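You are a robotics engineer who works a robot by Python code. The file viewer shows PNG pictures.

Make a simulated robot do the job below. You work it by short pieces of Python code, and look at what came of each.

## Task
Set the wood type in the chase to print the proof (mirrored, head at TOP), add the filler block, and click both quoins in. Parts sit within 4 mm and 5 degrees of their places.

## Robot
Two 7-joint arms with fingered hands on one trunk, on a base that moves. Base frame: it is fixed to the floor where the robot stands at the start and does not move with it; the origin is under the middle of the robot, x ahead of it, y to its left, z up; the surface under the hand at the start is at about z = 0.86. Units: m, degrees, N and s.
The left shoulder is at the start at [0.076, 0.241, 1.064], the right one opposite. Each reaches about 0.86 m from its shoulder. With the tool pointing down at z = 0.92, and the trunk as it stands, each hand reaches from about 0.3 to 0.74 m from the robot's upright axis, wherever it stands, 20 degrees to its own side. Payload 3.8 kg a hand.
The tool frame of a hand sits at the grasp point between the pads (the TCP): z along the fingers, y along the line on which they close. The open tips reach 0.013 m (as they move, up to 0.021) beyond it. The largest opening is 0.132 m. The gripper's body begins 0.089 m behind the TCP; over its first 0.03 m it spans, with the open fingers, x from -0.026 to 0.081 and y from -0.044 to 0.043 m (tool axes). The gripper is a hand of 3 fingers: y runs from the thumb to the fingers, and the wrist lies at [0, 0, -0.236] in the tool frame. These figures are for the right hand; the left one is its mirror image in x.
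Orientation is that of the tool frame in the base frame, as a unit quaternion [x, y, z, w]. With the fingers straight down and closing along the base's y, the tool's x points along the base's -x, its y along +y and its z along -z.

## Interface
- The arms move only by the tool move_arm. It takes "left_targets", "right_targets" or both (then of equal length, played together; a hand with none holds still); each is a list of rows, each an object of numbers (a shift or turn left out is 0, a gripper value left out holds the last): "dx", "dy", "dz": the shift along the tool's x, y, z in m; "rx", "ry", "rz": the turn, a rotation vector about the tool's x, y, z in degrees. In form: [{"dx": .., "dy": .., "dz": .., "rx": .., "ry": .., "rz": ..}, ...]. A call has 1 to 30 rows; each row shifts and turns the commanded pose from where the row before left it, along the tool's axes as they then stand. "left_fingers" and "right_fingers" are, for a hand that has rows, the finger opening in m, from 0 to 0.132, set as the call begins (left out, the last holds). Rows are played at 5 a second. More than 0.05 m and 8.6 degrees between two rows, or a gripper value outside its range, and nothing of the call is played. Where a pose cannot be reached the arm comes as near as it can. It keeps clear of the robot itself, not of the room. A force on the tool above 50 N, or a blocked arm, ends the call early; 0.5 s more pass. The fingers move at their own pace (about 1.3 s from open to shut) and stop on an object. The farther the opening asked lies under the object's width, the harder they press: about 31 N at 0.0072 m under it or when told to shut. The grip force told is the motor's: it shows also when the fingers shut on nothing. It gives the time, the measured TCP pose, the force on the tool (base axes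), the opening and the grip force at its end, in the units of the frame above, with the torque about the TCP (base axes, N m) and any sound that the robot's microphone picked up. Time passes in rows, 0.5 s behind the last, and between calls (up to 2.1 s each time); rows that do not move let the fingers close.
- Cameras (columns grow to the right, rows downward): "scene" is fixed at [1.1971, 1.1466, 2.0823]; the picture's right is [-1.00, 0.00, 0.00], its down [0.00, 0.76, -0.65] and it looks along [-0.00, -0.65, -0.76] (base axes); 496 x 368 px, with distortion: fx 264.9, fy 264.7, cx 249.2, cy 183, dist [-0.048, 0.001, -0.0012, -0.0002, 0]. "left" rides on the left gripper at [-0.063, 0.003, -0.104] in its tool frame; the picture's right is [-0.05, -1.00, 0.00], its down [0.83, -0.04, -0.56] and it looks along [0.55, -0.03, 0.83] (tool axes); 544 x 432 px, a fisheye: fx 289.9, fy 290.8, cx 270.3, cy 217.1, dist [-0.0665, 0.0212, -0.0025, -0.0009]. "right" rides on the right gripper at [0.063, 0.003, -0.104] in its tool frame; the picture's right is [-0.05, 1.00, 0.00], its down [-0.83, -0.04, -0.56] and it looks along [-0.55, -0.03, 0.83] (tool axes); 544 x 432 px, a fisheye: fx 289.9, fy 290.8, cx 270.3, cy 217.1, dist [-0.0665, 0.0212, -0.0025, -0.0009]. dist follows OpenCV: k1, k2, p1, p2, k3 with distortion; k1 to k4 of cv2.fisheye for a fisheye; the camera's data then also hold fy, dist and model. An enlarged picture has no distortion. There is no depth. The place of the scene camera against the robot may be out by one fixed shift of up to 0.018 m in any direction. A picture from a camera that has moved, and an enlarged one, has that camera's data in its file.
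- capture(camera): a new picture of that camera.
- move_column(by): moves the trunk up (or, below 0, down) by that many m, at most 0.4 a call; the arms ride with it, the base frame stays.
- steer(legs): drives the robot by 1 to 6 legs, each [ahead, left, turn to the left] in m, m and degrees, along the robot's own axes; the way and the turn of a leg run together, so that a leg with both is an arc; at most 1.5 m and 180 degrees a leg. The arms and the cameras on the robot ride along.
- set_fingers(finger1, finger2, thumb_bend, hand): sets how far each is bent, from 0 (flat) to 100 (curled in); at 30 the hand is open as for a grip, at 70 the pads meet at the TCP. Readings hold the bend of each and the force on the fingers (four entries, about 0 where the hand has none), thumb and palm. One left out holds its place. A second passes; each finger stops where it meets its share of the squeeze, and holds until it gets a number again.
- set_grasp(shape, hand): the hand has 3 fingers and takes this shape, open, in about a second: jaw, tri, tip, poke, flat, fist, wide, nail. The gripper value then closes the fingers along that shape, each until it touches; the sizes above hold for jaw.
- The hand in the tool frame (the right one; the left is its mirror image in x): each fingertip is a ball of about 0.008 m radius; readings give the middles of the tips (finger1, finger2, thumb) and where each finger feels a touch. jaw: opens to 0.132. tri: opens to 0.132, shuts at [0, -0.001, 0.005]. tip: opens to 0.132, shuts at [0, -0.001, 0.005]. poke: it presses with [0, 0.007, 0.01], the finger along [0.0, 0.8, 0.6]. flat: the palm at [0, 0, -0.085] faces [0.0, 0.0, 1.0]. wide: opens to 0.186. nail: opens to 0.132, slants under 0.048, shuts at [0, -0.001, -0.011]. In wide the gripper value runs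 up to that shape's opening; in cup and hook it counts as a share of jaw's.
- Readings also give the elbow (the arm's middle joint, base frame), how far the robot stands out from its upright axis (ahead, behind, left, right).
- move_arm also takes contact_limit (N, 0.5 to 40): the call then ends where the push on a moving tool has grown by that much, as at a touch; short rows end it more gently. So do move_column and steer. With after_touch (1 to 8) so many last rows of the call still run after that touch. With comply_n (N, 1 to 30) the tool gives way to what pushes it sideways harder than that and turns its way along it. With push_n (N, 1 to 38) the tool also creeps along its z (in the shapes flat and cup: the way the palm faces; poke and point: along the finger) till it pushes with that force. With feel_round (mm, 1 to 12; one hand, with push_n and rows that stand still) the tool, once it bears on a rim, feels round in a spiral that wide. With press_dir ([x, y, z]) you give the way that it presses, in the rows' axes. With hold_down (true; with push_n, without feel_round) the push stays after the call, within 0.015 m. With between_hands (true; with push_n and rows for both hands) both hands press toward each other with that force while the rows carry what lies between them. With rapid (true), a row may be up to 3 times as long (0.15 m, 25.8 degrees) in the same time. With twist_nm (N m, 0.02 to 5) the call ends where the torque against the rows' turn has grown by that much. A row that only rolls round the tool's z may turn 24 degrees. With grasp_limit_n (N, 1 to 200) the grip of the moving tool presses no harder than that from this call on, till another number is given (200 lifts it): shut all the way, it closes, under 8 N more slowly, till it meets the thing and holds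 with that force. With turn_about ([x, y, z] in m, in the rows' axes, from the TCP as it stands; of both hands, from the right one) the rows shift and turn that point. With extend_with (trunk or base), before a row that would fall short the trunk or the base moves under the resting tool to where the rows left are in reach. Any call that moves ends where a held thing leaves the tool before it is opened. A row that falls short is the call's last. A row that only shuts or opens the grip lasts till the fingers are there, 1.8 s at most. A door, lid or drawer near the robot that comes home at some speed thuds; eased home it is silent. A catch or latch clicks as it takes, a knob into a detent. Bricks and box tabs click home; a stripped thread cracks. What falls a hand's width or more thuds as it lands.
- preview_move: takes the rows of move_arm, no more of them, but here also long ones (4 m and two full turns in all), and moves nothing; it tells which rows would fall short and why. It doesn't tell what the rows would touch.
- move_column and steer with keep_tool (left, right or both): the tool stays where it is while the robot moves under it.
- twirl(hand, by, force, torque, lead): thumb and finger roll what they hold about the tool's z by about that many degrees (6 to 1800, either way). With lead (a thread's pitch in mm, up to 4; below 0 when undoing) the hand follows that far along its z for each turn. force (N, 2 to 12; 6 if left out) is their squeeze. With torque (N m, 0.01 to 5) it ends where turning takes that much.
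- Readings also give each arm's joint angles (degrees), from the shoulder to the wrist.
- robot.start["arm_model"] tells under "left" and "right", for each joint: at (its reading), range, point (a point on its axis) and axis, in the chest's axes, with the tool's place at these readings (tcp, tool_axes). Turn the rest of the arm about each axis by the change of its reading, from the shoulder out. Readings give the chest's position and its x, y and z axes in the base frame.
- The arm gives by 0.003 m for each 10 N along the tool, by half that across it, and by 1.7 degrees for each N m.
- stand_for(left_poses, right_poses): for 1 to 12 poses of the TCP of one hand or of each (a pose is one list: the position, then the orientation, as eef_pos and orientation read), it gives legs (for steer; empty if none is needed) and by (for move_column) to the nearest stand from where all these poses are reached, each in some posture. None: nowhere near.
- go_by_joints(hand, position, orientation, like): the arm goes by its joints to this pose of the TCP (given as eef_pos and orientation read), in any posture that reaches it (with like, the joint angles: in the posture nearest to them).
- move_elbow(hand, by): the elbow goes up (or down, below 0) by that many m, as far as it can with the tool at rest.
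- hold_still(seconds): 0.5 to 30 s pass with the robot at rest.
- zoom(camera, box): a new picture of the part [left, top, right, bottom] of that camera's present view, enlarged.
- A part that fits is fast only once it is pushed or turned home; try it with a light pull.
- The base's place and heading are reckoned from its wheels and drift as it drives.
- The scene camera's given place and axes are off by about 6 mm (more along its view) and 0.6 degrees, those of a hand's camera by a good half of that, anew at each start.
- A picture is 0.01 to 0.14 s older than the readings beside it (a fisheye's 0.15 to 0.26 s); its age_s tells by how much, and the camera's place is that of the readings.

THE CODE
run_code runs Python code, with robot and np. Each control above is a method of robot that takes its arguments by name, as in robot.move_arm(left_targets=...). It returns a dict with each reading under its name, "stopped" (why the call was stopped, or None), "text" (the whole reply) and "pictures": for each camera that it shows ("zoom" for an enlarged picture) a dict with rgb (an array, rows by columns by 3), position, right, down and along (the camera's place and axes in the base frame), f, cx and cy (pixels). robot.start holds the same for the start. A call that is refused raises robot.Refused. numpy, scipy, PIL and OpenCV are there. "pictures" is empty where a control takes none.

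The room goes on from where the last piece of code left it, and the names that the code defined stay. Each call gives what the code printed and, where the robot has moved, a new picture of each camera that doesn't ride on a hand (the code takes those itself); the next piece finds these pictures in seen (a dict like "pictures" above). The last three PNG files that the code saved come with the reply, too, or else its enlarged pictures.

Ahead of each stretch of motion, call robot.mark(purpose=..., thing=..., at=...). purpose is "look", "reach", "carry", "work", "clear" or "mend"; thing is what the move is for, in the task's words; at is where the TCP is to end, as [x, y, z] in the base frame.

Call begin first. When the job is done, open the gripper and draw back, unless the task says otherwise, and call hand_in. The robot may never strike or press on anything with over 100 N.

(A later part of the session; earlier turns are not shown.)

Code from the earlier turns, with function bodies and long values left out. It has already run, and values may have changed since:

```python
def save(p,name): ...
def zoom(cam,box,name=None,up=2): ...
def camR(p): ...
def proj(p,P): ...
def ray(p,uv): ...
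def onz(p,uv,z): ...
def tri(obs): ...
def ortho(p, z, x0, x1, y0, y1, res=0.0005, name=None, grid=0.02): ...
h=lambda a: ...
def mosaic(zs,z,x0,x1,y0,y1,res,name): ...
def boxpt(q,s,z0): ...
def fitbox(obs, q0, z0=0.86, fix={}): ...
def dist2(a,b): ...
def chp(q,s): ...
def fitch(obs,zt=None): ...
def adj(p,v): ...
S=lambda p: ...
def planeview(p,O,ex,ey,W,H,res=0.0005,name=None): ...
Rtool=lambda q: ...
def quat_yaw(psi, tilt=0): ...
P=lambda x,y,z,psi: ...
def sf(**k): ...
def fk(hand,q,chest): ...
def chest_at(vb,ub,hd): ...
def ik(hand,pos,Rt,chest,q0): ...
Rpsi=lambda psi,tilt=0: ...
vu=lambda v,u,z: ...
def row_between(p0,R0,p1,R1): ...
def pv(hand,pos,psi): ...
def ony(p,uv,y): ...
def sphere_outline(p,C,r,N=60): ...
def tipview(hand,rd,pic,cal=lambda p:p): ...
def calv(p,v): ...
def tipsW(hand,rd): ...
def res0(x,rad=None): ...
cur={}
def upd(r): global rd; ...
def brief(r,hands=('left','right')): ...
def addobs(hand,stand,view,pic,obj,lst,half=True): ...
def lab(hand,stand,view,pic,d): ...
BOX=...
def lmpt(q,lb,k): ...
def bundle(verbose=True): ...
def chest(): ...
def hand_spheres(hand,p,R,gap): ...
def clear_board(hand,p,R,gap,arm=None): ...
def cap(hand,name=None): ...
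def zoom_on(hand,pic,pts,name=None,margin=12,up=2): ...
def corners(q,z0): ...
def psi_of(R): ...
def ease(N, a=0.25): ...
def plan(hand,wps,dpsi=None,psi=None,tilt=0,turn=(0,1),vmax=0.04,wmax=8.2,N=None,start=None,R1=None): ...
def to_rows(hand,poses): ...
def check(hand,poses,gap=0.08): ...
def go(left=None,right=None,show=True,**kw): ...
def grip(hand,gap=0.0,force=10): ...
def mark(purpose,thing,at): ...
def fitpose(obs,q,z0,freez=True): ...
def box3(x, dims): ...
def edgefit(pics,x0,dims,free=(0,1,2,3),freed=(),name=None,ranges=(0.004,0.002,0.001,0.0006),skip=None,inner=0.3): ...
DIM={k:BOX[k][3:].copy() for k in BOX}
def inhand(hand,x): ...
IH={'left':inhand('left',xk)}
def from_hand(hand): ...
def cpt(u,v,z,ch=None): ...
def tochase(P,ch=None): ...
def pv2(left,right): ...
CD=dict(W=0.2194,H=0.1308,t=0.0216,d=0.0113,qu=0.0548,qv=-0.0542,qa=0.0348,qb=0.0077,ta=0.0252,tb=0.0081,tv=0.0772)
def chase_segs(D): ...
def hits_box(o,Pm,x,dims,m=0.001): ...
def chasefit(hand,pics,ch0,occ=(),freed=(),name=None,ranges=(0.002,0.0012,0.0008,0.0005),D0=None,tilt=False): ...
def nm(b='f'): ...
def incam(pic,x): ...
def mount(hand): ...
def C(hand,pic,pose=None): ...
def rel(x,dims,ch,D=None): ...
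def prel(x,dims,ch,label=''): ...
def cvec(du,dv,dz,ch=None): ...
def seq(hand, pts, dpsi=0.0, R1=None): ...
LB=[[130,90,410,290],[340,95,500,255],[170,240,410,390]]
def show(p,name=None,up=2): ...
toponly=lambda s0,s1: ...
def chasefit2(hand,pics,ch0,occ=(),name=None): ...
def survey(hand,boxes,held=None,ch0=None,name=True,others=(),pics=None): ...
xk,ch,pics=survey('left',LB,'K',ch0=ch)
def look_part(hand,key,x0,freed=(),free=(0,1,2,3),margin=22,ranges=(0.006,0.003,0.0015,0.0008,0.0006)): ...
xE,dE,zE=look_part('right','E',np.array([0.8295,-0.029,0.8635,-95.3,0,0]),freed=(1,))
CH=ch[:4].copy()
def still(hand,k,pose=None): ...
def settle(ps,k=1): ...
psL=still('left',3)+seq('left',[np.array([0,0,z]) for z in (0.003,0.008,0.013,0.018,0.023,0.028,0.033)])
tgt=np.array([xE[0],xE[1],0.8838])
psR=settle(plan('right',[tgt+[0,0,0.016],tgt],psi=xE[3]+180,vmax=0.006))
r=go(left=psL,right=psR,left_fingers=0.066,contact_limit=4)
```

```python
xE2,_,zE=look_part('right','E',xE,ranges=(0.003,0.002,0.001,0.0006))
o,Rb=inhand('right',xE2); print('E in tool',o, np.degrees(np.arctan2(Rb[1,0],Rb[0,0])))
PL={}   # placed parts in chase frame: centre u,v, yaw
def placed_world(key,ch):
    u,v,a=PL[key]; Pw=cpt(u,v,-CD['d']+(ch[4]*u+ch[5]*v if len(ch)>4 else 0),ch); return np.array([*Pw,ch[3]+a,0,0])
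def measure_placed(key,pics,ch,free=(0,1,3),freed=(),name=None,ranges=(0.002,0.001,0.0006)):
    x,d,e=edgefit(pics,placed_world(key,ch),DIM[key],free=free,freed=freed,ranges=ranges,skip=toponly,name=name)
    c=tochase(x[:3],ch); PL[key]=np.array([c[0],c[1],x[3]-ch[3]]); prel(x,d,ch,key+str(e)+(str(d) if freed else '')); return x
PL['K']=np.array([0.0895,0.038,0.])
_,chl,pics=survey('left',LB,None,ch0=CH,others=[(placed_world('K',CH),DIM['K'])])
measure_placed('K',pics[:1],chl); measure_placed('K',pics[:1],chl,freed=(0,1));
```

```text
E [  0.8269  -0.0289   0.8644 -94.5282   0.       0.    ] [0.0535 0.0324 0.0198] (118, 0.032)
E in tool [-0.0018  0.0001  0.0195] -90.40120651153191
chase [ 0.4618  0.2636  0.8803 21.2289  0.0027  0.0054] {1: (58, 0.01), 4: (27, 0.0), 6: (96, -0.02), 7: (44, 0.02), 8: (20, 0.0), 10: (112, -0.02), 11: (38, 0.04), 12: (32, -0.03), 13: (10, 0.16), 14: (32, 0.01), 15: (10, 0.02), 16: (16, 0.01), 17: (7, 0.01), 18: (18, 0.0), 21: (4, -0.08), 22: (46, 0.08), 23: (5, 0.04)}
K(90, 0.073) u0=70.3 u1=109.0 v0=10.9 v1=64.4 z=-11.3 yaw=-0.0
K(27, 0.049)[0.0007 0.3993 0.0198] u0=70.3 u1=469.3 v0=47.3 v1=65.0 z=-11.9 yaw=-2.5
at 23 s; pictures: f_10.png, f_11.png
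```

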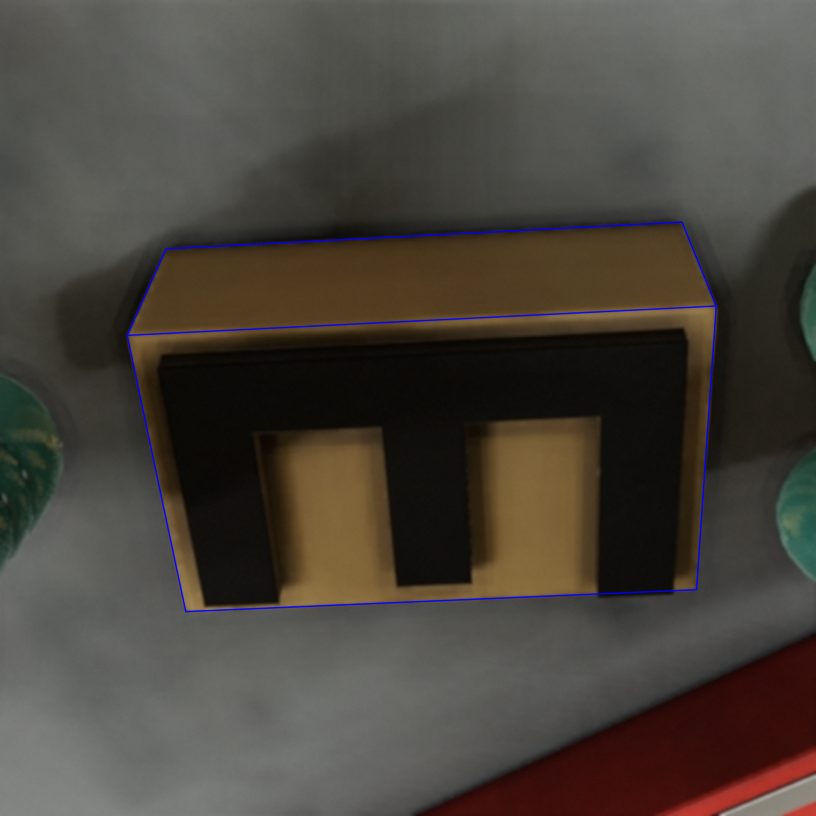

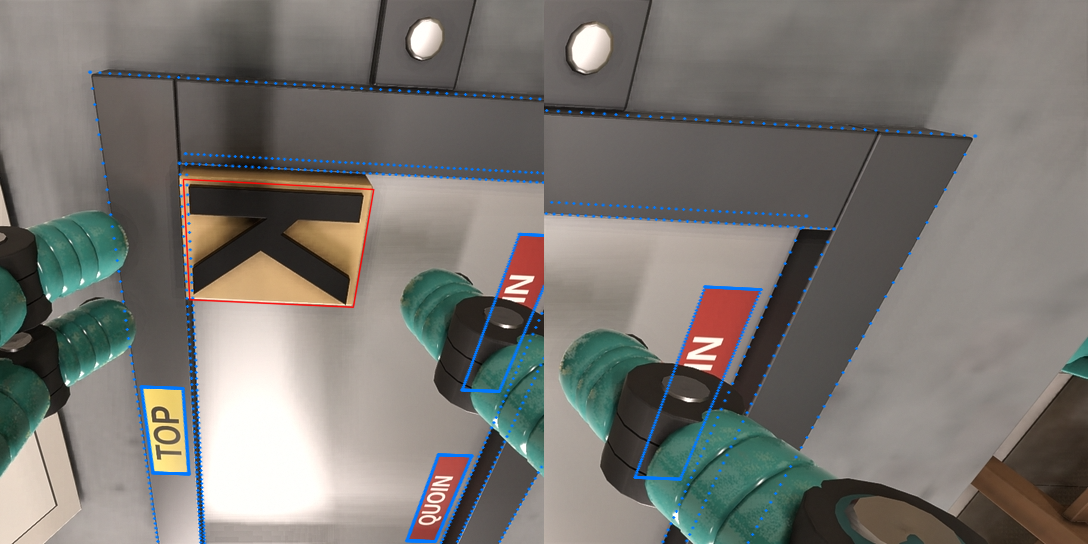

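```python
PL['K']=np.array([0.0897,0.0377,0.]); CH=np.array([0.4612,0.2655,0.8778,21.27])
Ahov=np.array([BOX['A'][0],BOX['A'][1],0.92])
psL=plan('left',[cur['left'][0]+[0,0,0.035],vu(0.58,-0.27,0.96),Ahov+[0,0,0.03],Ahov],psi=BOX['A'][2]+180,turn=(0.05,0.9)); check('left',psL,0.072)
pR,RR_=cur['right']; d=RR_@np.array([-0.0028,0,-0.0008])
psR=seq('right',[d*0.5,d],dpsi=0.4)
mark('reach','letter A',[Ahov[0],Ahov[1],0.8838])
r=go(left=settle(psL),right=psR,left_fingers=0.072)
mark('reach','letter E',cur['right'][0])
r=grip('right',0.0,10)
def held_fit(hand,key,x0,box=None,name=True,free=(0,1,2,3),freed=()):
    pic=cap(hand); cf,_=box3(x0,DIM[key])
    z=C(hand,zoom_on(hand,pic,[cf((a,b,c)) for a in (1,-1) for b in (1,-1) for c in (0,1)],None,margin=30))
    x,d,e=edgefit([z],x0,DIM[key],free=(0,1,3),ranges=(0.003,0.002))
    x,d,e=edgefit([z],x,DIM[key],free=free,freed=freed,name=nm() if name else None,ranges=(0.0015,0.001,0.0006))
    IH[hand]=inhand(hand,x); print(key,x,d,e,'in tool',IH[hand][0],'yaw %.2f'%np.degrees(np.arctan2(IH[hand][1][1,0],IH[hand][1][0,0]))); return x,z
xE3,zE=held_fit('right','E',xE2)
```

```text
left 17 rows; max step 0.032, turn 8.0; board clearance 0.050; ik err 0.0; q end [107.  75. -67.  82. -84.  96. -46.] | every row is in reach
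t 26.4 stopped: None
  left [0.5156 0.5403 0.9204] vu [ 0.6766 -0.3161] psi 122.77 zaxis [-0.0033 -0.003 ] F [0.6, 0.1, -0.7] gap 0.0708 grip 0.1 q [104.8, 74.8, -65.0, 81.7, -84.5, 97.1, -46.8]
  right [ 0.8296 -0.0297  0.8844] vu [0.7621 0.329 ] psi 85.53 zaxis [-0.002   0.0001] F [0.2, -0.4, -1.2] gap 0.0715 grip 0.0 q [108.4, 57.2, -70.0, 52.5, 90.9, -93.9, -44.4]
  > left joints allow a turn about the tool's z of: [120.0, -220.0]
  > right joints allow a turn about the tool's z of: [210.0, -120.0]
t 28.1 stopped: None
  right [ 0.8294 -0.0296  0.8846] vu [0.762  0.3289] psi 85.53 zaxis [-0.002   0.0001] F [-0.5, 0.2, 0.3] gap 0.0492 grip 9.7 q [108.4, 57.2, -70.0, 52.5, 90.9, -93.9, -44.4]
  > right joints allow a turn about the tool's z of: [210.0, -120.0]
  tips [[0.0119, 0.0333, 0.005], [-0.0116, 0.0334, 0.0047], [0.0007, -0.0335, 0.0039]] ff [4.7, 4.5, 0.0, 0.1, 9.2, 0.0] T [0.01, 0.01, -0.04]
E [  0.8283  -0.0303   0.8651 -94.3621   0.       0.    ] [0.0535 0.0324 0.0198] (102, 0.052) in tool [ 0.001  -0.0008  0.0195] yaw -90.11
at 28 s; pictures: scene, f_12.png
```

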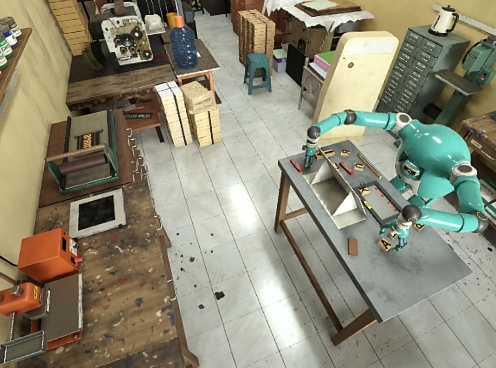

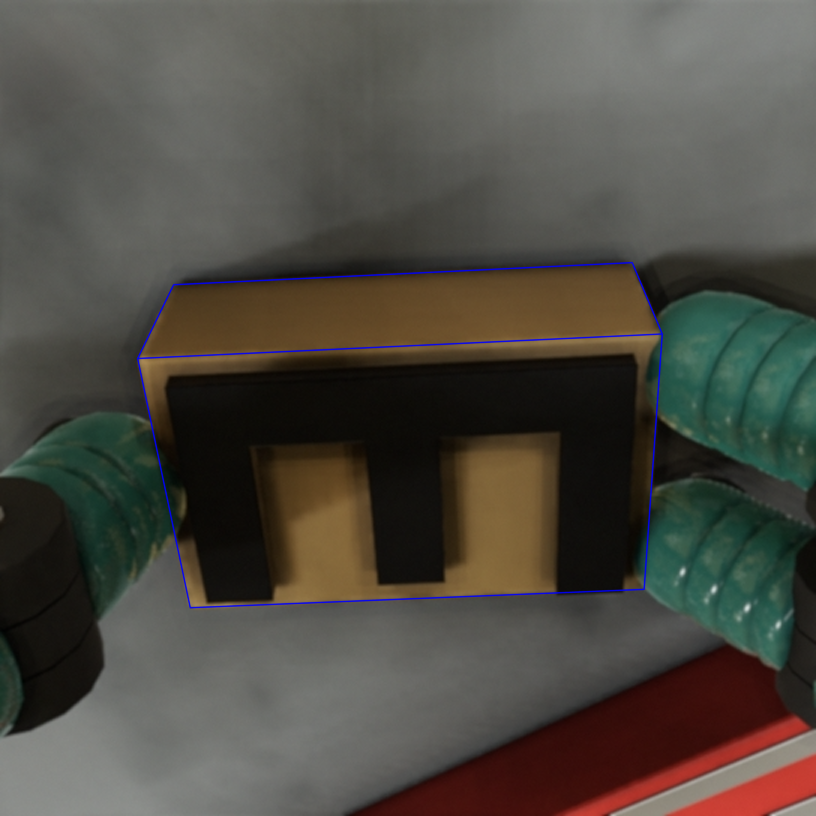

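```python
def tcp_for(hand,u,v,zb,psi,ch=None):
    # TCP so that the held part's bottom centre is at (u,v,zb) of the chase
    return cpt(u,v,zb,ch)-Rpsi(psi)@IH[hand][0]
def psi_for(hand,yaw_target):
    # tool heading so that the held box's length axis has this heading
    Rw=Rpsi(0)@IH[hand][1]; return yaw_target-np.degrees(np.arctan2(Rw[1,0],Rw[0,0]))
psi=psi_for('right',CH[3]); print(psi)
hov=tcp_for('right',0.0703-0.0162-0.003,0.0655-0.02675-0.003,0.015,psi)
p0=cur['right'][0]
psR=settle(plan('right',[p0+[0,0,0.055],vu(0.60,0.34,0.95),vu(0.555,0.12,0.95),hov+[0,0,0.035],hov],psi=psi,dpsi=116,turn=(0.08,0.9),vmax=0.04)); check('right',psR,0.052)
mark('carry','letter E',hov-[0,0,0.022])
r=go(right=psR)
RB=[[120,90,420,310],[50,20,250,220],[150,240,400,400]]
cap('right',nm('r'))
xh,ch,pics=survey('right',RB,'E',others=[(placed_world('K',CH),DIM['K'])])
measure_placed('K',pics[:1],ch);
```

```text
201.16081374952236
right 21 rows; max step 0.037, turn 8.0; board clearance 0.022; ik err 0.0; q end [118.  33. -68.  92.  94. -97. -94.] | every row is in reach
t 32.5 stopped: None
  right [0.5099 0.2303 0.9099] vu [ 0.5587 -0.0293] psi 201.60 zaxis [-0.0005  0.0028] F [-0.2, 0.9, 0.5] gap 0.0494 grip 10.1 q [118.1, 33.3, -68.4, 93.1, 94.8, -96.6, -94.1]
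  > right joints allow a turn about the tool's z of: [270.0, -70.0]
held [ 0.5114  0.2297  0.8904 21.7519  0.2737 -0.0264] (30, 0.034) shift mm [0.41 0.06 0.04]
chase [ 0.463   0.2665  0.8766 21.2538  0.0016  0.0062] {1: (20, -0.04), 5: (5, 0.31), 6: (118, 0.01), 7: (30, 0.09), 8: (12, -0.06), 10: (68, -0.06), 11: (62, -0.02), 12: (14, -0.14), 15: (6, -0.1), 16: (16, 0.1), 17: (4, -0.22), 18: (16, 0.05)}
E u0=35.4 u1=68.3 v0=4.9 v1=58.7 z=13.5 yaw=0.5
K(64, 0.051) u0=70.4 u1=109.3 v0=10.9 v1=64.5 z=-11.3 yaw=0.2
at 33 s; pictures: scene, r_13.png, f_14.png
```

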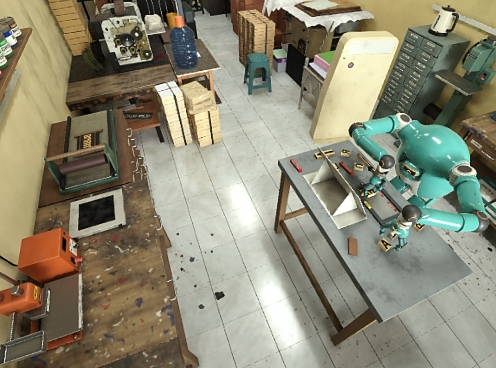

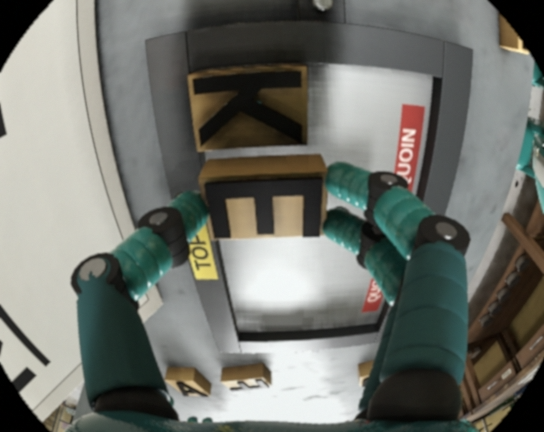

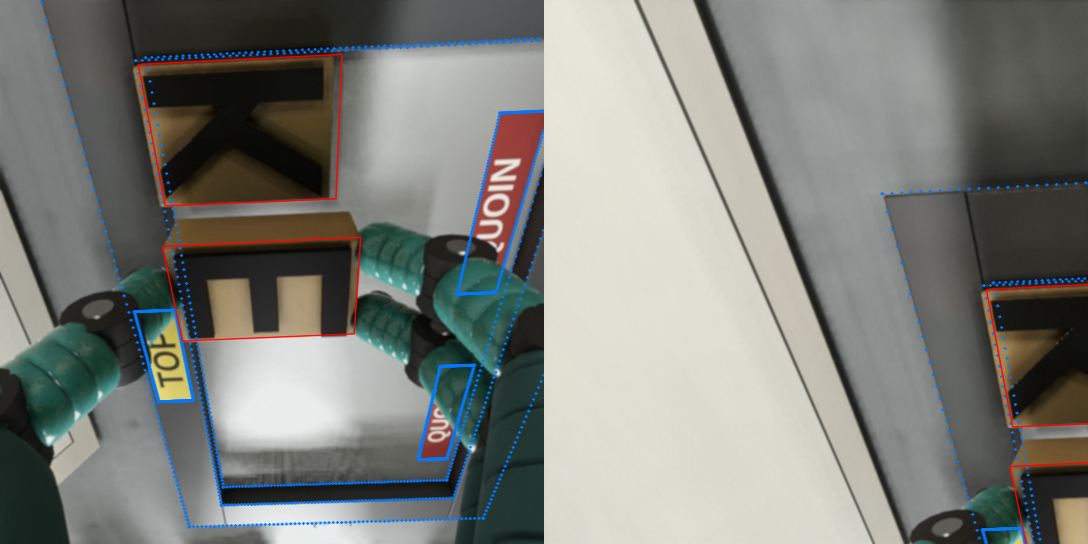

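```python
def place_rows(hand,du,dv,dz,dpsi,ch,pre_u=0.0,pre_v=0.0,nz=5):
    fz=ease(nz+1,0.3)[:nz]; fz=np.append(fz[:-1],0.5*(fz[-1]+1))
    pts=[cvec(pre_u*min(1,1.3*f),pre_v*min(1,1.3*f),dz*f,ch) for f in fz]
    k=max(3,int(np.ceil(np.hypot(du-pre_u,dv-pre_v)/0.0015)))
    pts+=[cvec(pre_u+(du-pre_u)*f,pre_v+(dv-pre_v)*f,dz,ch) for f in np.arange(1,k+1)/k]
    return settle(seq(hand,pts,dpsi=dpsi),2)
ps=place_rows('right',0.0027,0.0064,-0.0204,-0.5,ch,pre_v=0.004)
mark('carry','letter E',ps[-1][0])
r=go(right=ps,contact_limit=3); print(r['right_finger forces'],r.get('right_touch'))
RB=[[130,60,410,290],[300,20,500,220],[150,240,400,400]]
xh,ch,pics=survey('right',RB,'E',ch0=ch,others=[(placed_world('K',ch),DIM['K'])])
measure_placed('K',pics[:1],ch);
```

```text
t 34.7 stopped: None
  right [0.5155 0.2288 0.8905] vu [ 0.5634 -0.0259] psi 201.10 zaxis [-0.0022  0.0039] F [-1.1, 2.7, -0.6] gap 0.0494 grip 9.5 q [116.1, 33.4, -69.3, 92.8, 92.8, -95.2, -94.7]
  > right joints allow a turn about the tool's z of: [270.0, -70.0]
[4.8, 5.0, 0.0, 0.1, 9.3, 0.0] [[0.0113, 0.0271, 0.0051], [-0.0119, 0.0271, 0.0047], [0.0003, -0.0265, 0.0044]]
held [ 0.5168  0.2286  0.871  21.667   0.3683  0.0389] (29, 0.034) shift mm [0.22 0.38 0.46]
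chase [ 0.4613  0.2653  0.8791 21.3368  0.0016  0.0055] {1: (49, 0.06), 4: (34, 0.02), 5: (33, -0.02), 6: (80, 0.02), 7: (19, 0.06), 8: (24, -0.06), 10: (72, -0.11), 11: (26, 0.03), 12: (32, -0.08), 14: (10, -0.13), 15: (10, -0.1), 16: (19, 0.08), 17: (5, -0.18), 18: (23, 0.08)}
E u0=38.0 u1=70.8 v0=11.5 v1=65.2 z=-8.4 yaw=0.3
K(63, 0.026) u0=68.5 u1=107.3 v0=11.1 v1=64.6 z=-11.3 yaw=-0.1
at 35 s; pictures: scene, f_15.png
```

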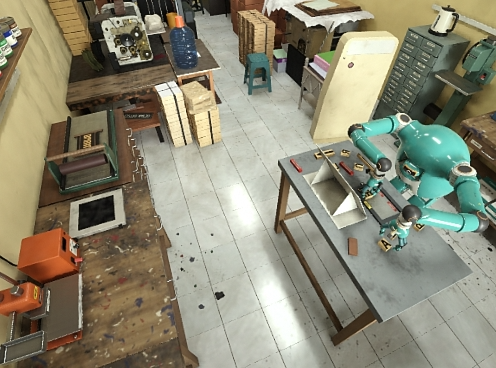

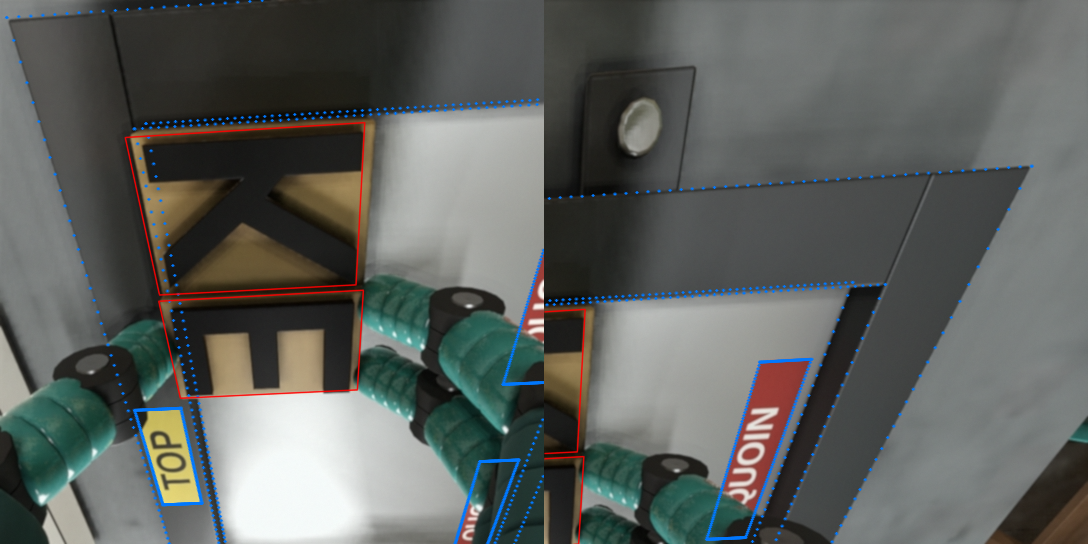

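```python
PL['K']=np.array([0.0902,0.038,0.]); PL['E']=np.array([0.0544,0.0384,0.])
def depart(hand,wps,psi,dpsi=None,wait=2,**k):
    return still(hand,wait)+plan(hand,wps,psi=psi,dpsi=dpsi,**k)
Lh=np.array([BOX['L'][0],BOX['L'][1],0.92]); p0=cur['right'][0]
psR=settle(depart('right',[p0+[0,0,0.06],vu(0.585,0.2,0.95),Lh+[0,0,0.025],Lh],BOX['L'][2],turn=(0.14,0.9),vmax=0.035),2); check('right',psR,0.072)
mark('reach','letter L',[Lh[0],Lh[1],0.884])
r=go(right=psR,right_fingers=0.072)
cap('right',nm('r'))
xL,dL,zL=look_part('right','L',np.array([BOX['L'][0],BOX['L'][1],0.8636,BOX['L'][2]-180,0,0]),freed=(1,))
```

```text
right 21 rows; max step 0.027, turn 8.0; board clearance 0.033; ik err 0.0; q end [110.  72. -68. 103.  99. -95. -28.] | every row is in reach
t 39.9 stopped: None
  right [0.6547 0.0043 0.9216] vu [0.6115 0.2338] psi 106.21 zaxis [ 0.0031 -0.0076] F [0.1, -0.2, -0.3] gap 0.0713 grip 0.1 q [108.1, 71.4, -66.0, 102.7, 98.3, -95.9, -27.8]
  > right joints allow a turn about the tool's z of: [200.0, -140.0]
L [  0.6519   0.0032   0.8647 -73.7753   0.       0.    ] [0.0534 0.0304 0.0198] (126, 0.028)
at 40 s; pictures: scene, r_16.png, f_17.png
```

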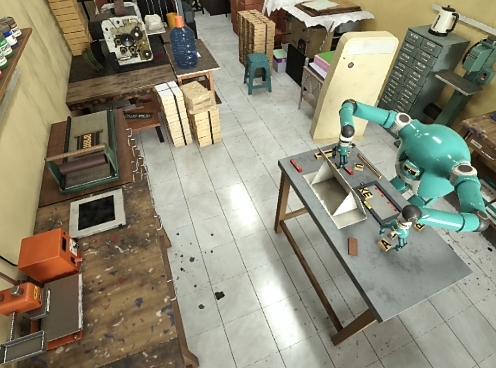

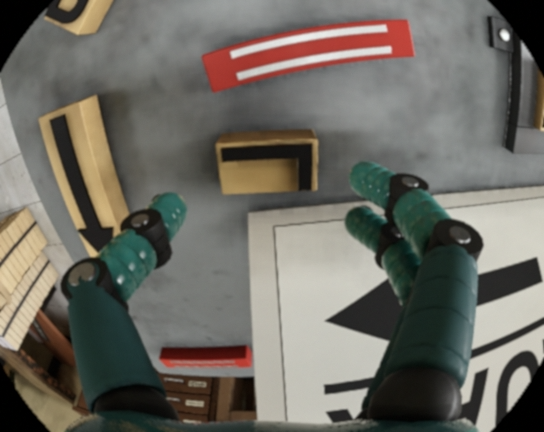

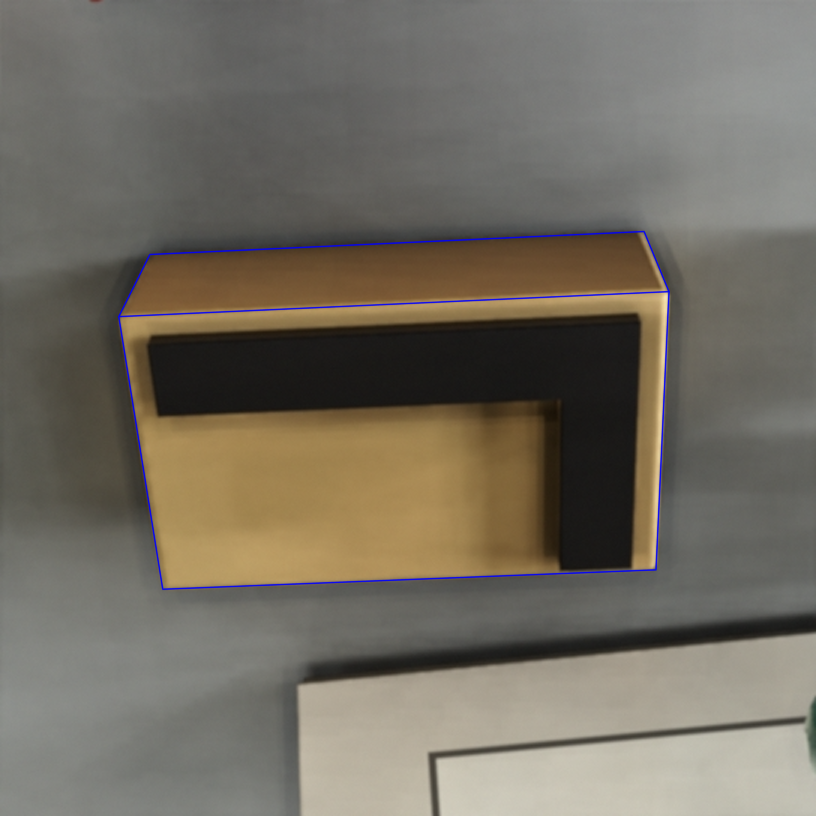

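```python
DIM['L']=dL
def pick(hand,key,x,psi,depth,thing,offx=0.0,force=10,tolx=0.0016,gap=None):
    tgt=x[:3]-Rpsi(psi)@np.array([offx,0,depth])
    ps=settle(plan(hand,[tgt+[0,0,0.016],tgt],psi=psi,vmax=0.0065))
    mark('reach',thing,tgt)
    r=go(**{hand:ps},contact_limit=4)
    if r['stopped']: return None
    x2,_=held_fit(hand,key,x,name=False); o=IH[hand][0]
    if abs(o[0]-offx)>tolx or abs(o[2]-depth)>0.0014:
        print('not centred, no grip yet'); return x2
    grip(hand,0.0,force); x3,_=held_fit(hand,key,x2); return x3
xL2=pick('right','L',xL,xL[3]+180,0.0197,'letter L',offx=0.0006)
```

```text
t 42.3 stopped: None
  right [0.6538 0.0052 0.883 ] vu [0.611  0.2326] psi 106.33 zaxis [0.0017 0.0023] F [1.6, -0.2, 0.2] gap 0.0713 grip 0.1 q [105.4, 71.7, -68.6, 104.7, 95.9, -91.0, -27.3]
  > right joints allow a turn about the tool's z of: [200.0, -140.0]
L [  0.6533   0.0039   0.8628 -73.6639   0.       0.    ] [0.0534 0.0304 0.0198] (123, 0.034) in tool [ 0.0009 -0.0011  0.0202] yaw -90.01
t 44.0 stopped: None
  right [0.6539 0.005  0.883 ] vu [0.611  0.2329] psi 106.33 zaxis [0.0017 0.0023] F [-0.3, 0.2, 0.7] gap 0.049 grip 10.1 q [105.4, 71.7, -68.6, 104.7, 95.9, -91.0, -27.2]
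  > right joints allow a turn about the tool's z of: [200.0, -140.0]
  tips [[0.0116, 0.0327, 0.0054], [-0.0123, 0.0335, 0.0044], [0.0006, -0.033, 0.0042]] ff [4.5, 4.7, 0.1, 0.0, 9.3, 0.0] T [0.03, 0.01, 0.01]
L [  0.6534   0.0046   0.8638 -73.6351   0.       0.    ] [0.0534 0.0304 0.0198] (103, 0.038) in tool [ 0.0007 -0.0003  0.0192] yaw -90.04
at 44 s; pictures: scene, f_18.png
```

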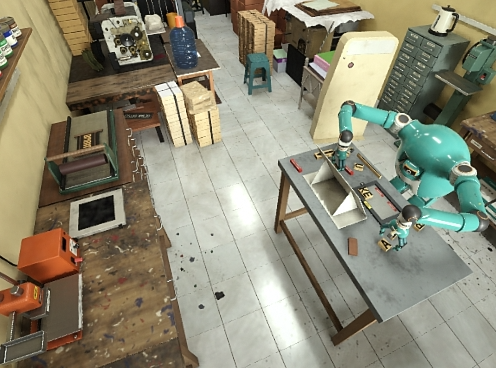

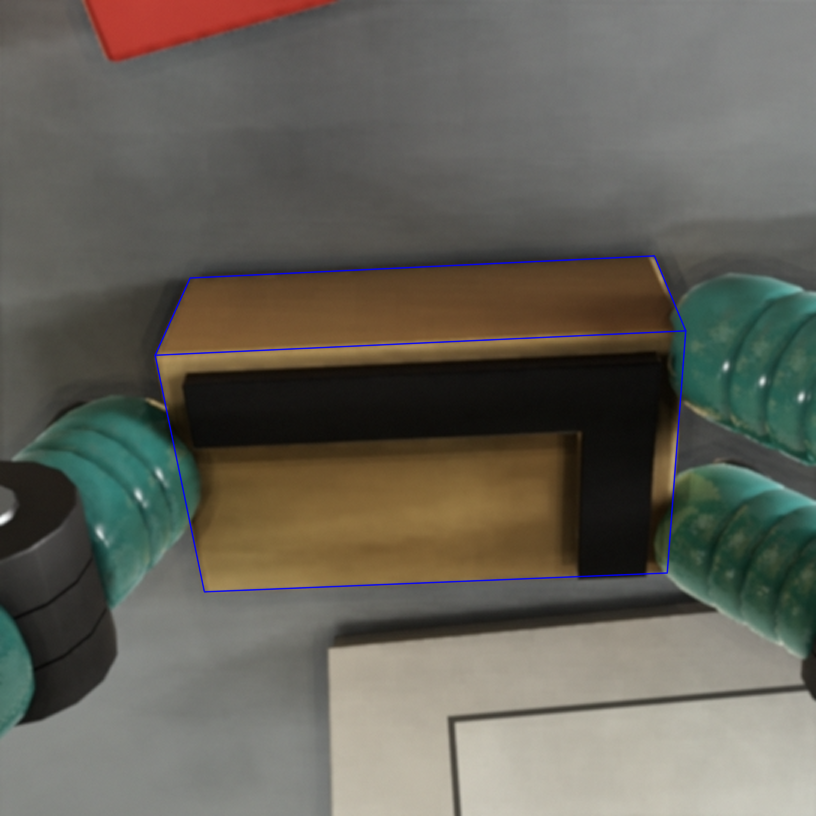

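```python
def others(ch,keys=None): return [(placed_world(k,ch),DIM[k]) for k in (keys or PL)]
psi=psi_for('right',CH[3])
hov=tcp_for('right',0.038-0.0152-0.003,0.0655-0.02675-0.003,0.016,psi)
p0=cur['right'][0]
psR=settle(plan('right',[p0+[0,0,0.06],vu(0.565,0.1,0.95),hov+[0,0,0.035],hov],psi=psi,turn=(0.1,0.9),vmax=0.04),2); check('right',psR,0.052)
mark('carry','letter L',hov-[0,0,0.023])
r=go(right=psR)
xh,ch,pics=survey('right',RB,'L',others=others(CH))
measure_placed('E',pics[:1],ch);
```

```text
right 18 rows; max step 0.031, turn 8.0; board clearance 0.018; ik err 0.0; q end [120.  28. -69.  86.  94. -97. -95.] | every row is in reach
t 47.8 stopped: None
  right [0.5    0.2616 0.9138] vu [ 0.5609 -0.0621] psi 201.03 zaxis [-0.0011 -0.0016] F [-0.5, -0.2, -0.4] gap 0.0484 grip 10.1 q [119.1, 27.3, -68.4, 86.3, 93.7, -97.0, -94.3]
  > right joints allow a turn about the tool's z of: [270.0, -70.0]
held [ 0.5015  0.2609  0.8946 21.6066 -0.1946 -0.0025] (43, 0.08) shift mm [ 1.01 -0.14  0.54]
chase [ 0.4621  0.2669  0.8787 21.2783  0.0057  0.0041] {4: (49, 0.01), 5: (5, 0.04), 6: (72, -0.02), 7: (14, 0.17), 8: (45, -0.08), 9: (22, 0.37), 10: (48, -0.05), 11: (56, 0.04), 13: (5, 0.03), 14: (5, -0.2), 16: (25, 0.08), 17: (5, -0.34), 18: (46, 0.08), 19: (10, 0.28)}
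L u0=4.6 u1=35.3 v0=7.7 v1=61.3 z=15.6 yaw=0.3
E(74, 0.087) u0=38.2 u1=70.7 v0=12.0 v1=65.5 z=-11.3 yaw=0.1
at 48 s; pictures: scene, f_19.png
```

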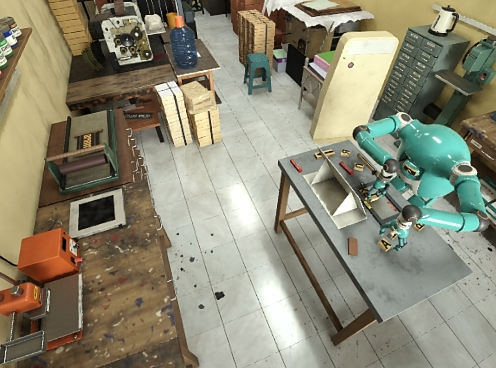

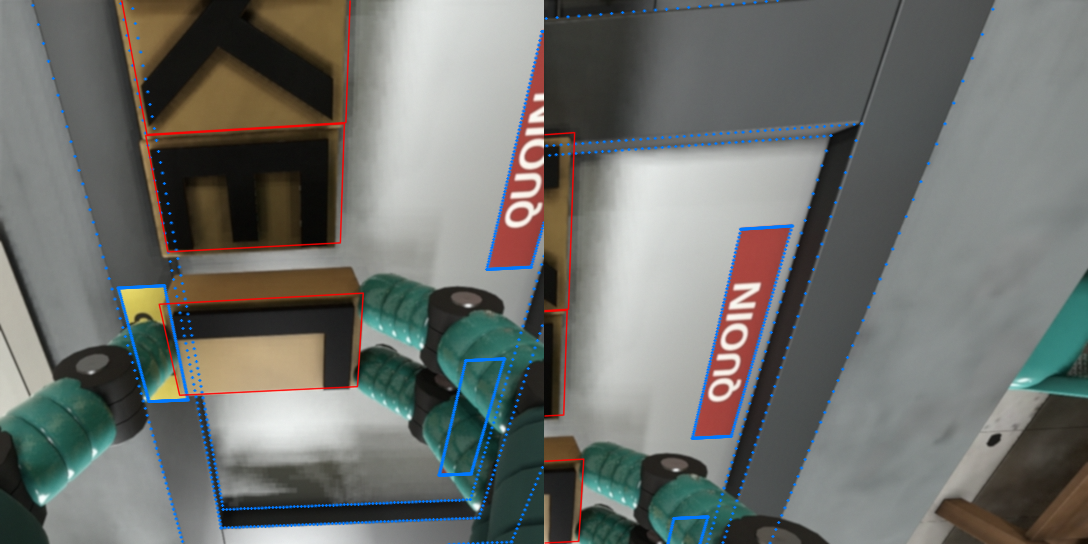

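```python
ps=place_rows('right',0.0032,0.0039,-0.0226,-0.3,ch,pre_v=0.0015)
mark('carry','letter L',ps[-1][0])
r=go(right=ps,contact_limit=3); print(r['right_finger forces'],r.get('right_touch'))
xh,ch,pics=survey('right',RB,'L',ch0=ch,others=others(ch))
```

```text
t 50.0 stopped: None
  right [0.5041 0.2586 0.8911] vu [ 0.5636 -0.0578] psi 201.03 zaxis [-0.0011 -0.0016] F [-0.3, 0.5, 0.0] gap 0.0484 grip 10.1 q [116.9, 27.5, -69.4, 87.0, 91.8, -95.5, -94.6]
  > right joints allow a turn about the tool's z of: [270.0, -70.0]
[4.6, 4.7, 0.0, 0.0, 9.4, 0.0] [[0.0118, 0.0269, 0.0063], [-0.0122, 0.0267, 0.0053], [0.0001, -0.0271, 0.0038]]
held [ 0.5056  0.2579  0.8719 21.7583 -0.1946 -0.0025] (31, 0.045) shift mm [ 0.97 -0.16  0.69]
chase [ 0.4625  0.2657  0.8779 21.3272  0.0045  0.0034] {4: (46, 0.03), 6: (74, 0.03), 7: (16, 0.2), 8: (36, -0.09), 9: (22, 0.42), 10: (60, -0.09), 11: (26, 0.09), 12: (4, -0.07), 13: (2, 0.11), 15: (2, -0.12), 16: (23, 0.09), 17: (5, -0.4), 18: (29, 0.1), 19: (7, 0.32)}
L u0=7.6 u1=38.4 v0=10.4 v1=64.1 z=-6.3 yaw=0.4
at 50 s; pictures: scene, f_20.png
```

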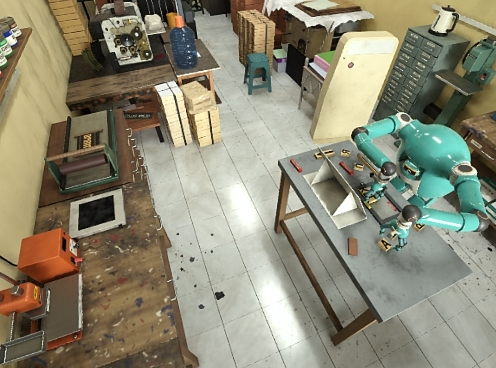

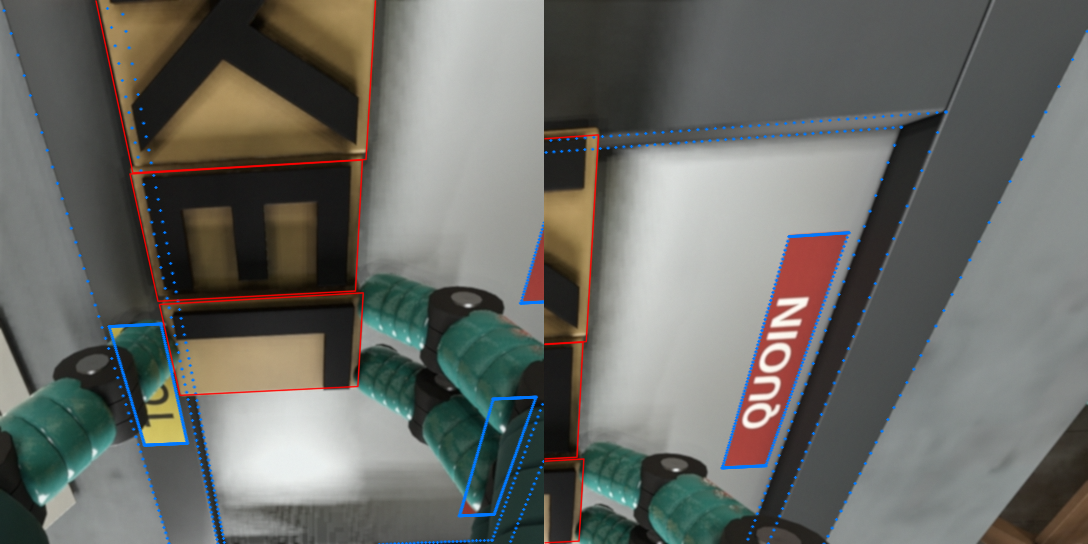

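```python
PL['L']=np.array([0.0230,0.037,0.3])
Uh=np.array([BOX['U'][0],BOX['U'][1],0.92]); p0=cur['right'][0]
psR=settle(depart('right',[p0+[0,0,0.06],Uh+[0,0,0.035],Uh],BOX['U'][2]+180,turn=(0.14,0.9),vmax=0.035),2); check('right',psR,0.072)
mark('reach','letter U',[Uh[0],Uh[1],0.884])
r=go(right=psR,right_fingers=0.072)
cap('right',nm('r'))
xU,dU,zU_=look_part('right','U',np.array([BOX['U'][0],BOX['U'][1],0.8636,BOX['U'][2]+180,0,0]),freed=(1,))
```

```text
right 16 rows; max step 0.034, turn 5.9; board clearance 0.036; ik err 0.0; q end [107.  74. -60. 133. 104. -94. -53.] | every row is in reach
t 54.2 stopped: None
  right [0.5048 0.0003 0.9194] vu [0.4704 0.1831] psi 158.90 zaxis [ 0.0056 -0.001 ] F [-0.9, -0.7, 0.1] gap 0.0726 grip 0.1 q [108.9, 74.5, -60.8, 133.3, 104.5, -94.2, -52.1]
  > right joints allow a turn about the tool's z of: [230.0, -120.0]
U [  0.5054  -0.0016   0.8648 159.2952   0.       0.    ] [0.0534 0.0364 0.0199] (99, 0.04)
at 54 s; pictures: scene, r_21.png, f_22.png
```

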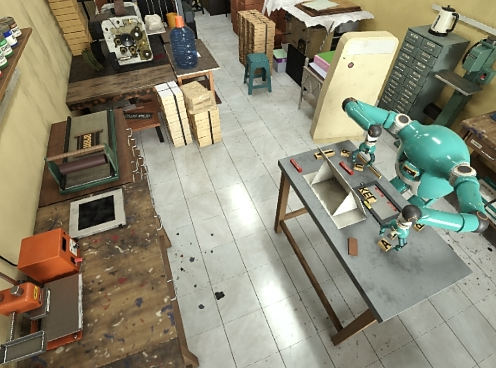

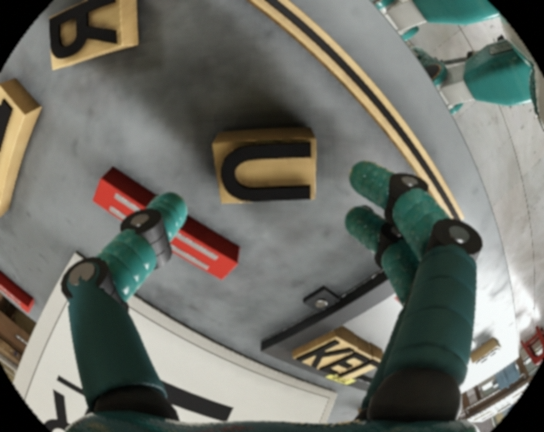

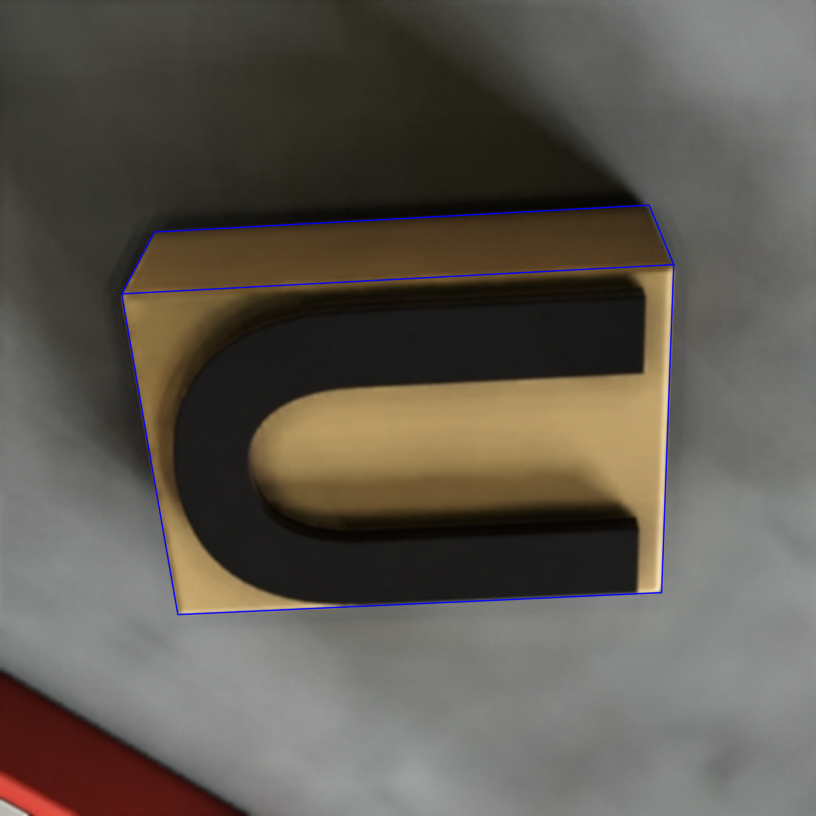

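```python
DIM['U']=dU
xR,dR,_=look_part('right','R',np.array([0.5597,-0.127,xU[2],-21.9,0,0]),freed=(1,),free=(0,1,3))
def pick(hand,key,x,psi,depth,thing,offx=0.0,force=10,tolx=0.0016,gap=None):
    tgt=x[:3]-Rpsi(psi)@np.array([offx,0,depth])
    ps=settle(plan(hand,[tgt+[0,0,0.016],tgt],psi=psi,vmax=0.0065),2)
    mark('reach',thing,tgt)
    r=go(**{hand:ps},contact_limit=4)
    if r['stopped']: return None
    x2,_=held_fit(hand,key,x,name=False); o=IH[hand][0]
    if abs(o[0]-offx)>tolx or abs(o[2]-depth)>0.0014:
        print('not centred, no grip yet'); return x2
    grip(hand,0.0,force); x3,_=held_fit(hand,key,x2); return x3
xU2=pick('right','U',xU,xU[3],0.0200,'letter U',offx=-0.0015)
```

```text
R [  0.5593  -0.1277   0.8648 -22.8796   0.       0.    ] [0.0535 0.0358 0.0198] (143, 0.096)
t 56.6 stopped: None
  right [ 0.5057 -0.0022  0.8857] vu [0.4704 0.1857] psi 159.38 zaxis [-0.0039  0.0022] F [0.6, -0.4, -0.7] gap 0.0726 grip 0.0 q [104.3, 74.4, -62.7, 134.4, 99.3, -91.4, -53.2]
  > right joints allow a turn about the tool's z of: [220.0, -120.0]
U [  0.5049  -0.0013   0.8646 159.3438   0.       0.    ] [0.0534 0.0364 0.0199] (93, 0.043) in tool [-0.0006  0.001   0.0211] yaw 90.04
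t 58.2 stopped: None
  right [ 0.5058 -0.0022  0.8858] vu [0.4705 0.1858] psi 159.38 zaxis [-0.0039  0.0022] F [0.1, 0.2, -0.6] gap 0.0492 grip 9.9 q [104.3, 74.4, -62.8, 134.4, 99.3, -91.4, -53.1]
  > right joints allow a turn about the tool's z of: [220.0, -120.0]
  tips [[0.0119, 0.0344, 0.0049], [-0.0122, 0.0332, 0.0045], [0.0002, -0.0327, 0.0044]] ff [4.7, 4.7, 0.0, 0.0, 9.3, 0.0] T [-0.02, -0.03, 0.0]
U [  0.5063  -0.0016   0.8646 159.3162   0.       0.    ] [0.0534 0.0364 0.0199] (68, 0.034) in tool [-0.0008 -0.0003  0.0212] yaw 90.07
at 58 s; pictures: scene, f_23.png, f_24.png
```

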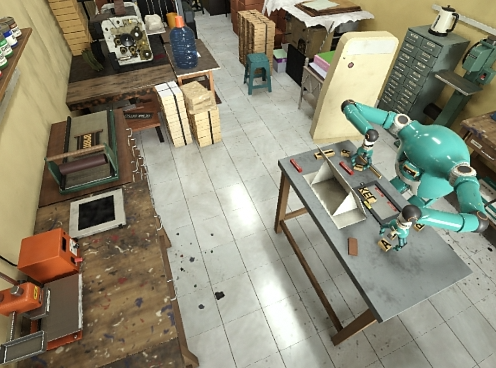

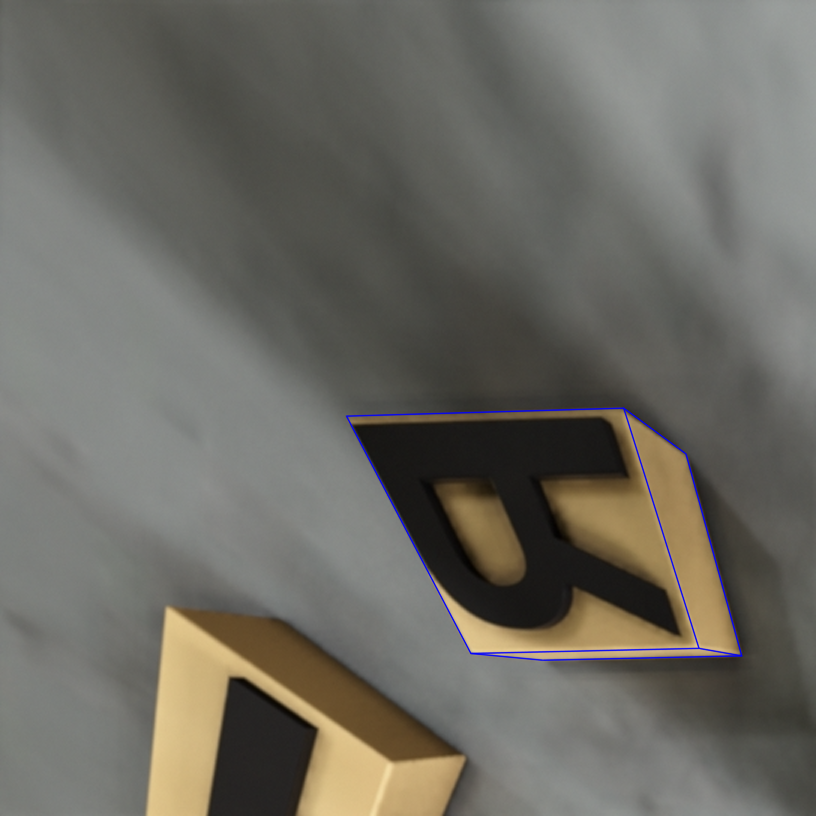

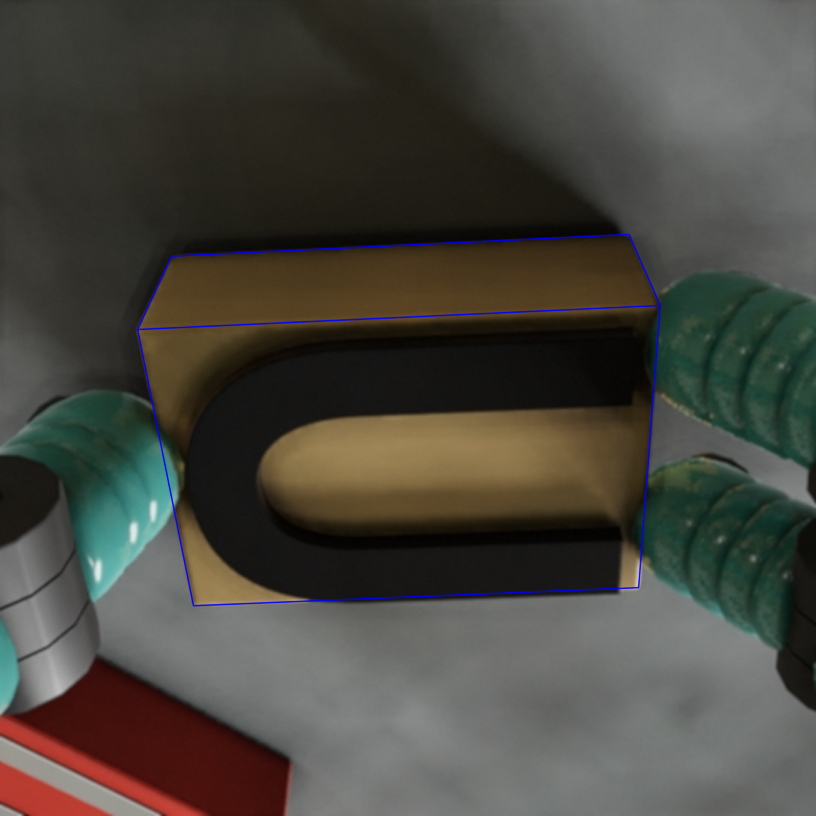

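```python
DIM['R']=dR
psi=psi_for('right',CH[3]); print(psi)
hov=tcp_for('right',0.0076-0.0182-0.003,0.0655-0.02675-0.002,0.016,psi)
p0=cur['right'][0]
psR=settle(plan('right',[p0+[0,0,0.06],vu(0.545,0.03,0.95),hov+[0,0,0.035],hov],psi=psi,turn=(0.08,0.92),vmax=0.04),2); check('right',psR,0.052)
mark('carry','letter U',hov-[0,0,0.023])
r=go(right=psR)
cap('right',nm('r'))
RB2=[[130,90,410,320],[40,20,240,220],[150,240,400,400]]
xh,ch,pics=survey('right',RB2,'U',others=others(CH))
```

```text
21.33675573725682
right 23 rows; max step 0.022, turn 8.1; board clearance 0.056; ik err 0.0; q end [132.  25. -83.  79. 106. -86.  82.] | every row is in reach
t 62.9 stopped: None
  right [0.4909 0.293  0.9147] vu [ 0.5638 -0.0947] psi 21.60 zaxis [-0.0022  0.0039] F [0.3, -0.4, -0.5] gap 0.0494 grip 10.0 q [128.3, 23.9, -79.3, 79.2, 102.4, -88.6, 82.7]
  > right joints allow a turn about the tool's z of: [90.0, -250.0]
held [ 0.4914  0.2917  0.8935 21.4594  0.2899  0.2881] (40, 0.014) shift mm [ 0.55 -0.54 -0.08]
chase [ 0.46    0.2683  0.8786 21.4038 -0.0052  0.0014] {4: (52, 0.06), 5: (71, 0.02), 6: (31, -0.14), 7: (17, 0.65), 8: (55, -0.13), 9: (21, 0.09), 10: (20, -0.11), 11: (33, 0.02), 15: (1, -0.03), 16: (6, 0.04), 19: (12, -0.11), 20: (23, 0.03), 21: (8, 0.1), 22: (30, 0.11), 23: (5, -0.05)}
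U u0=-28.6 u1=7.8 v0=11.1 v1=64.5 z=14.8 yaw=0.1
at 63 s; pictures: scene, r_25.png, f_26.png
```

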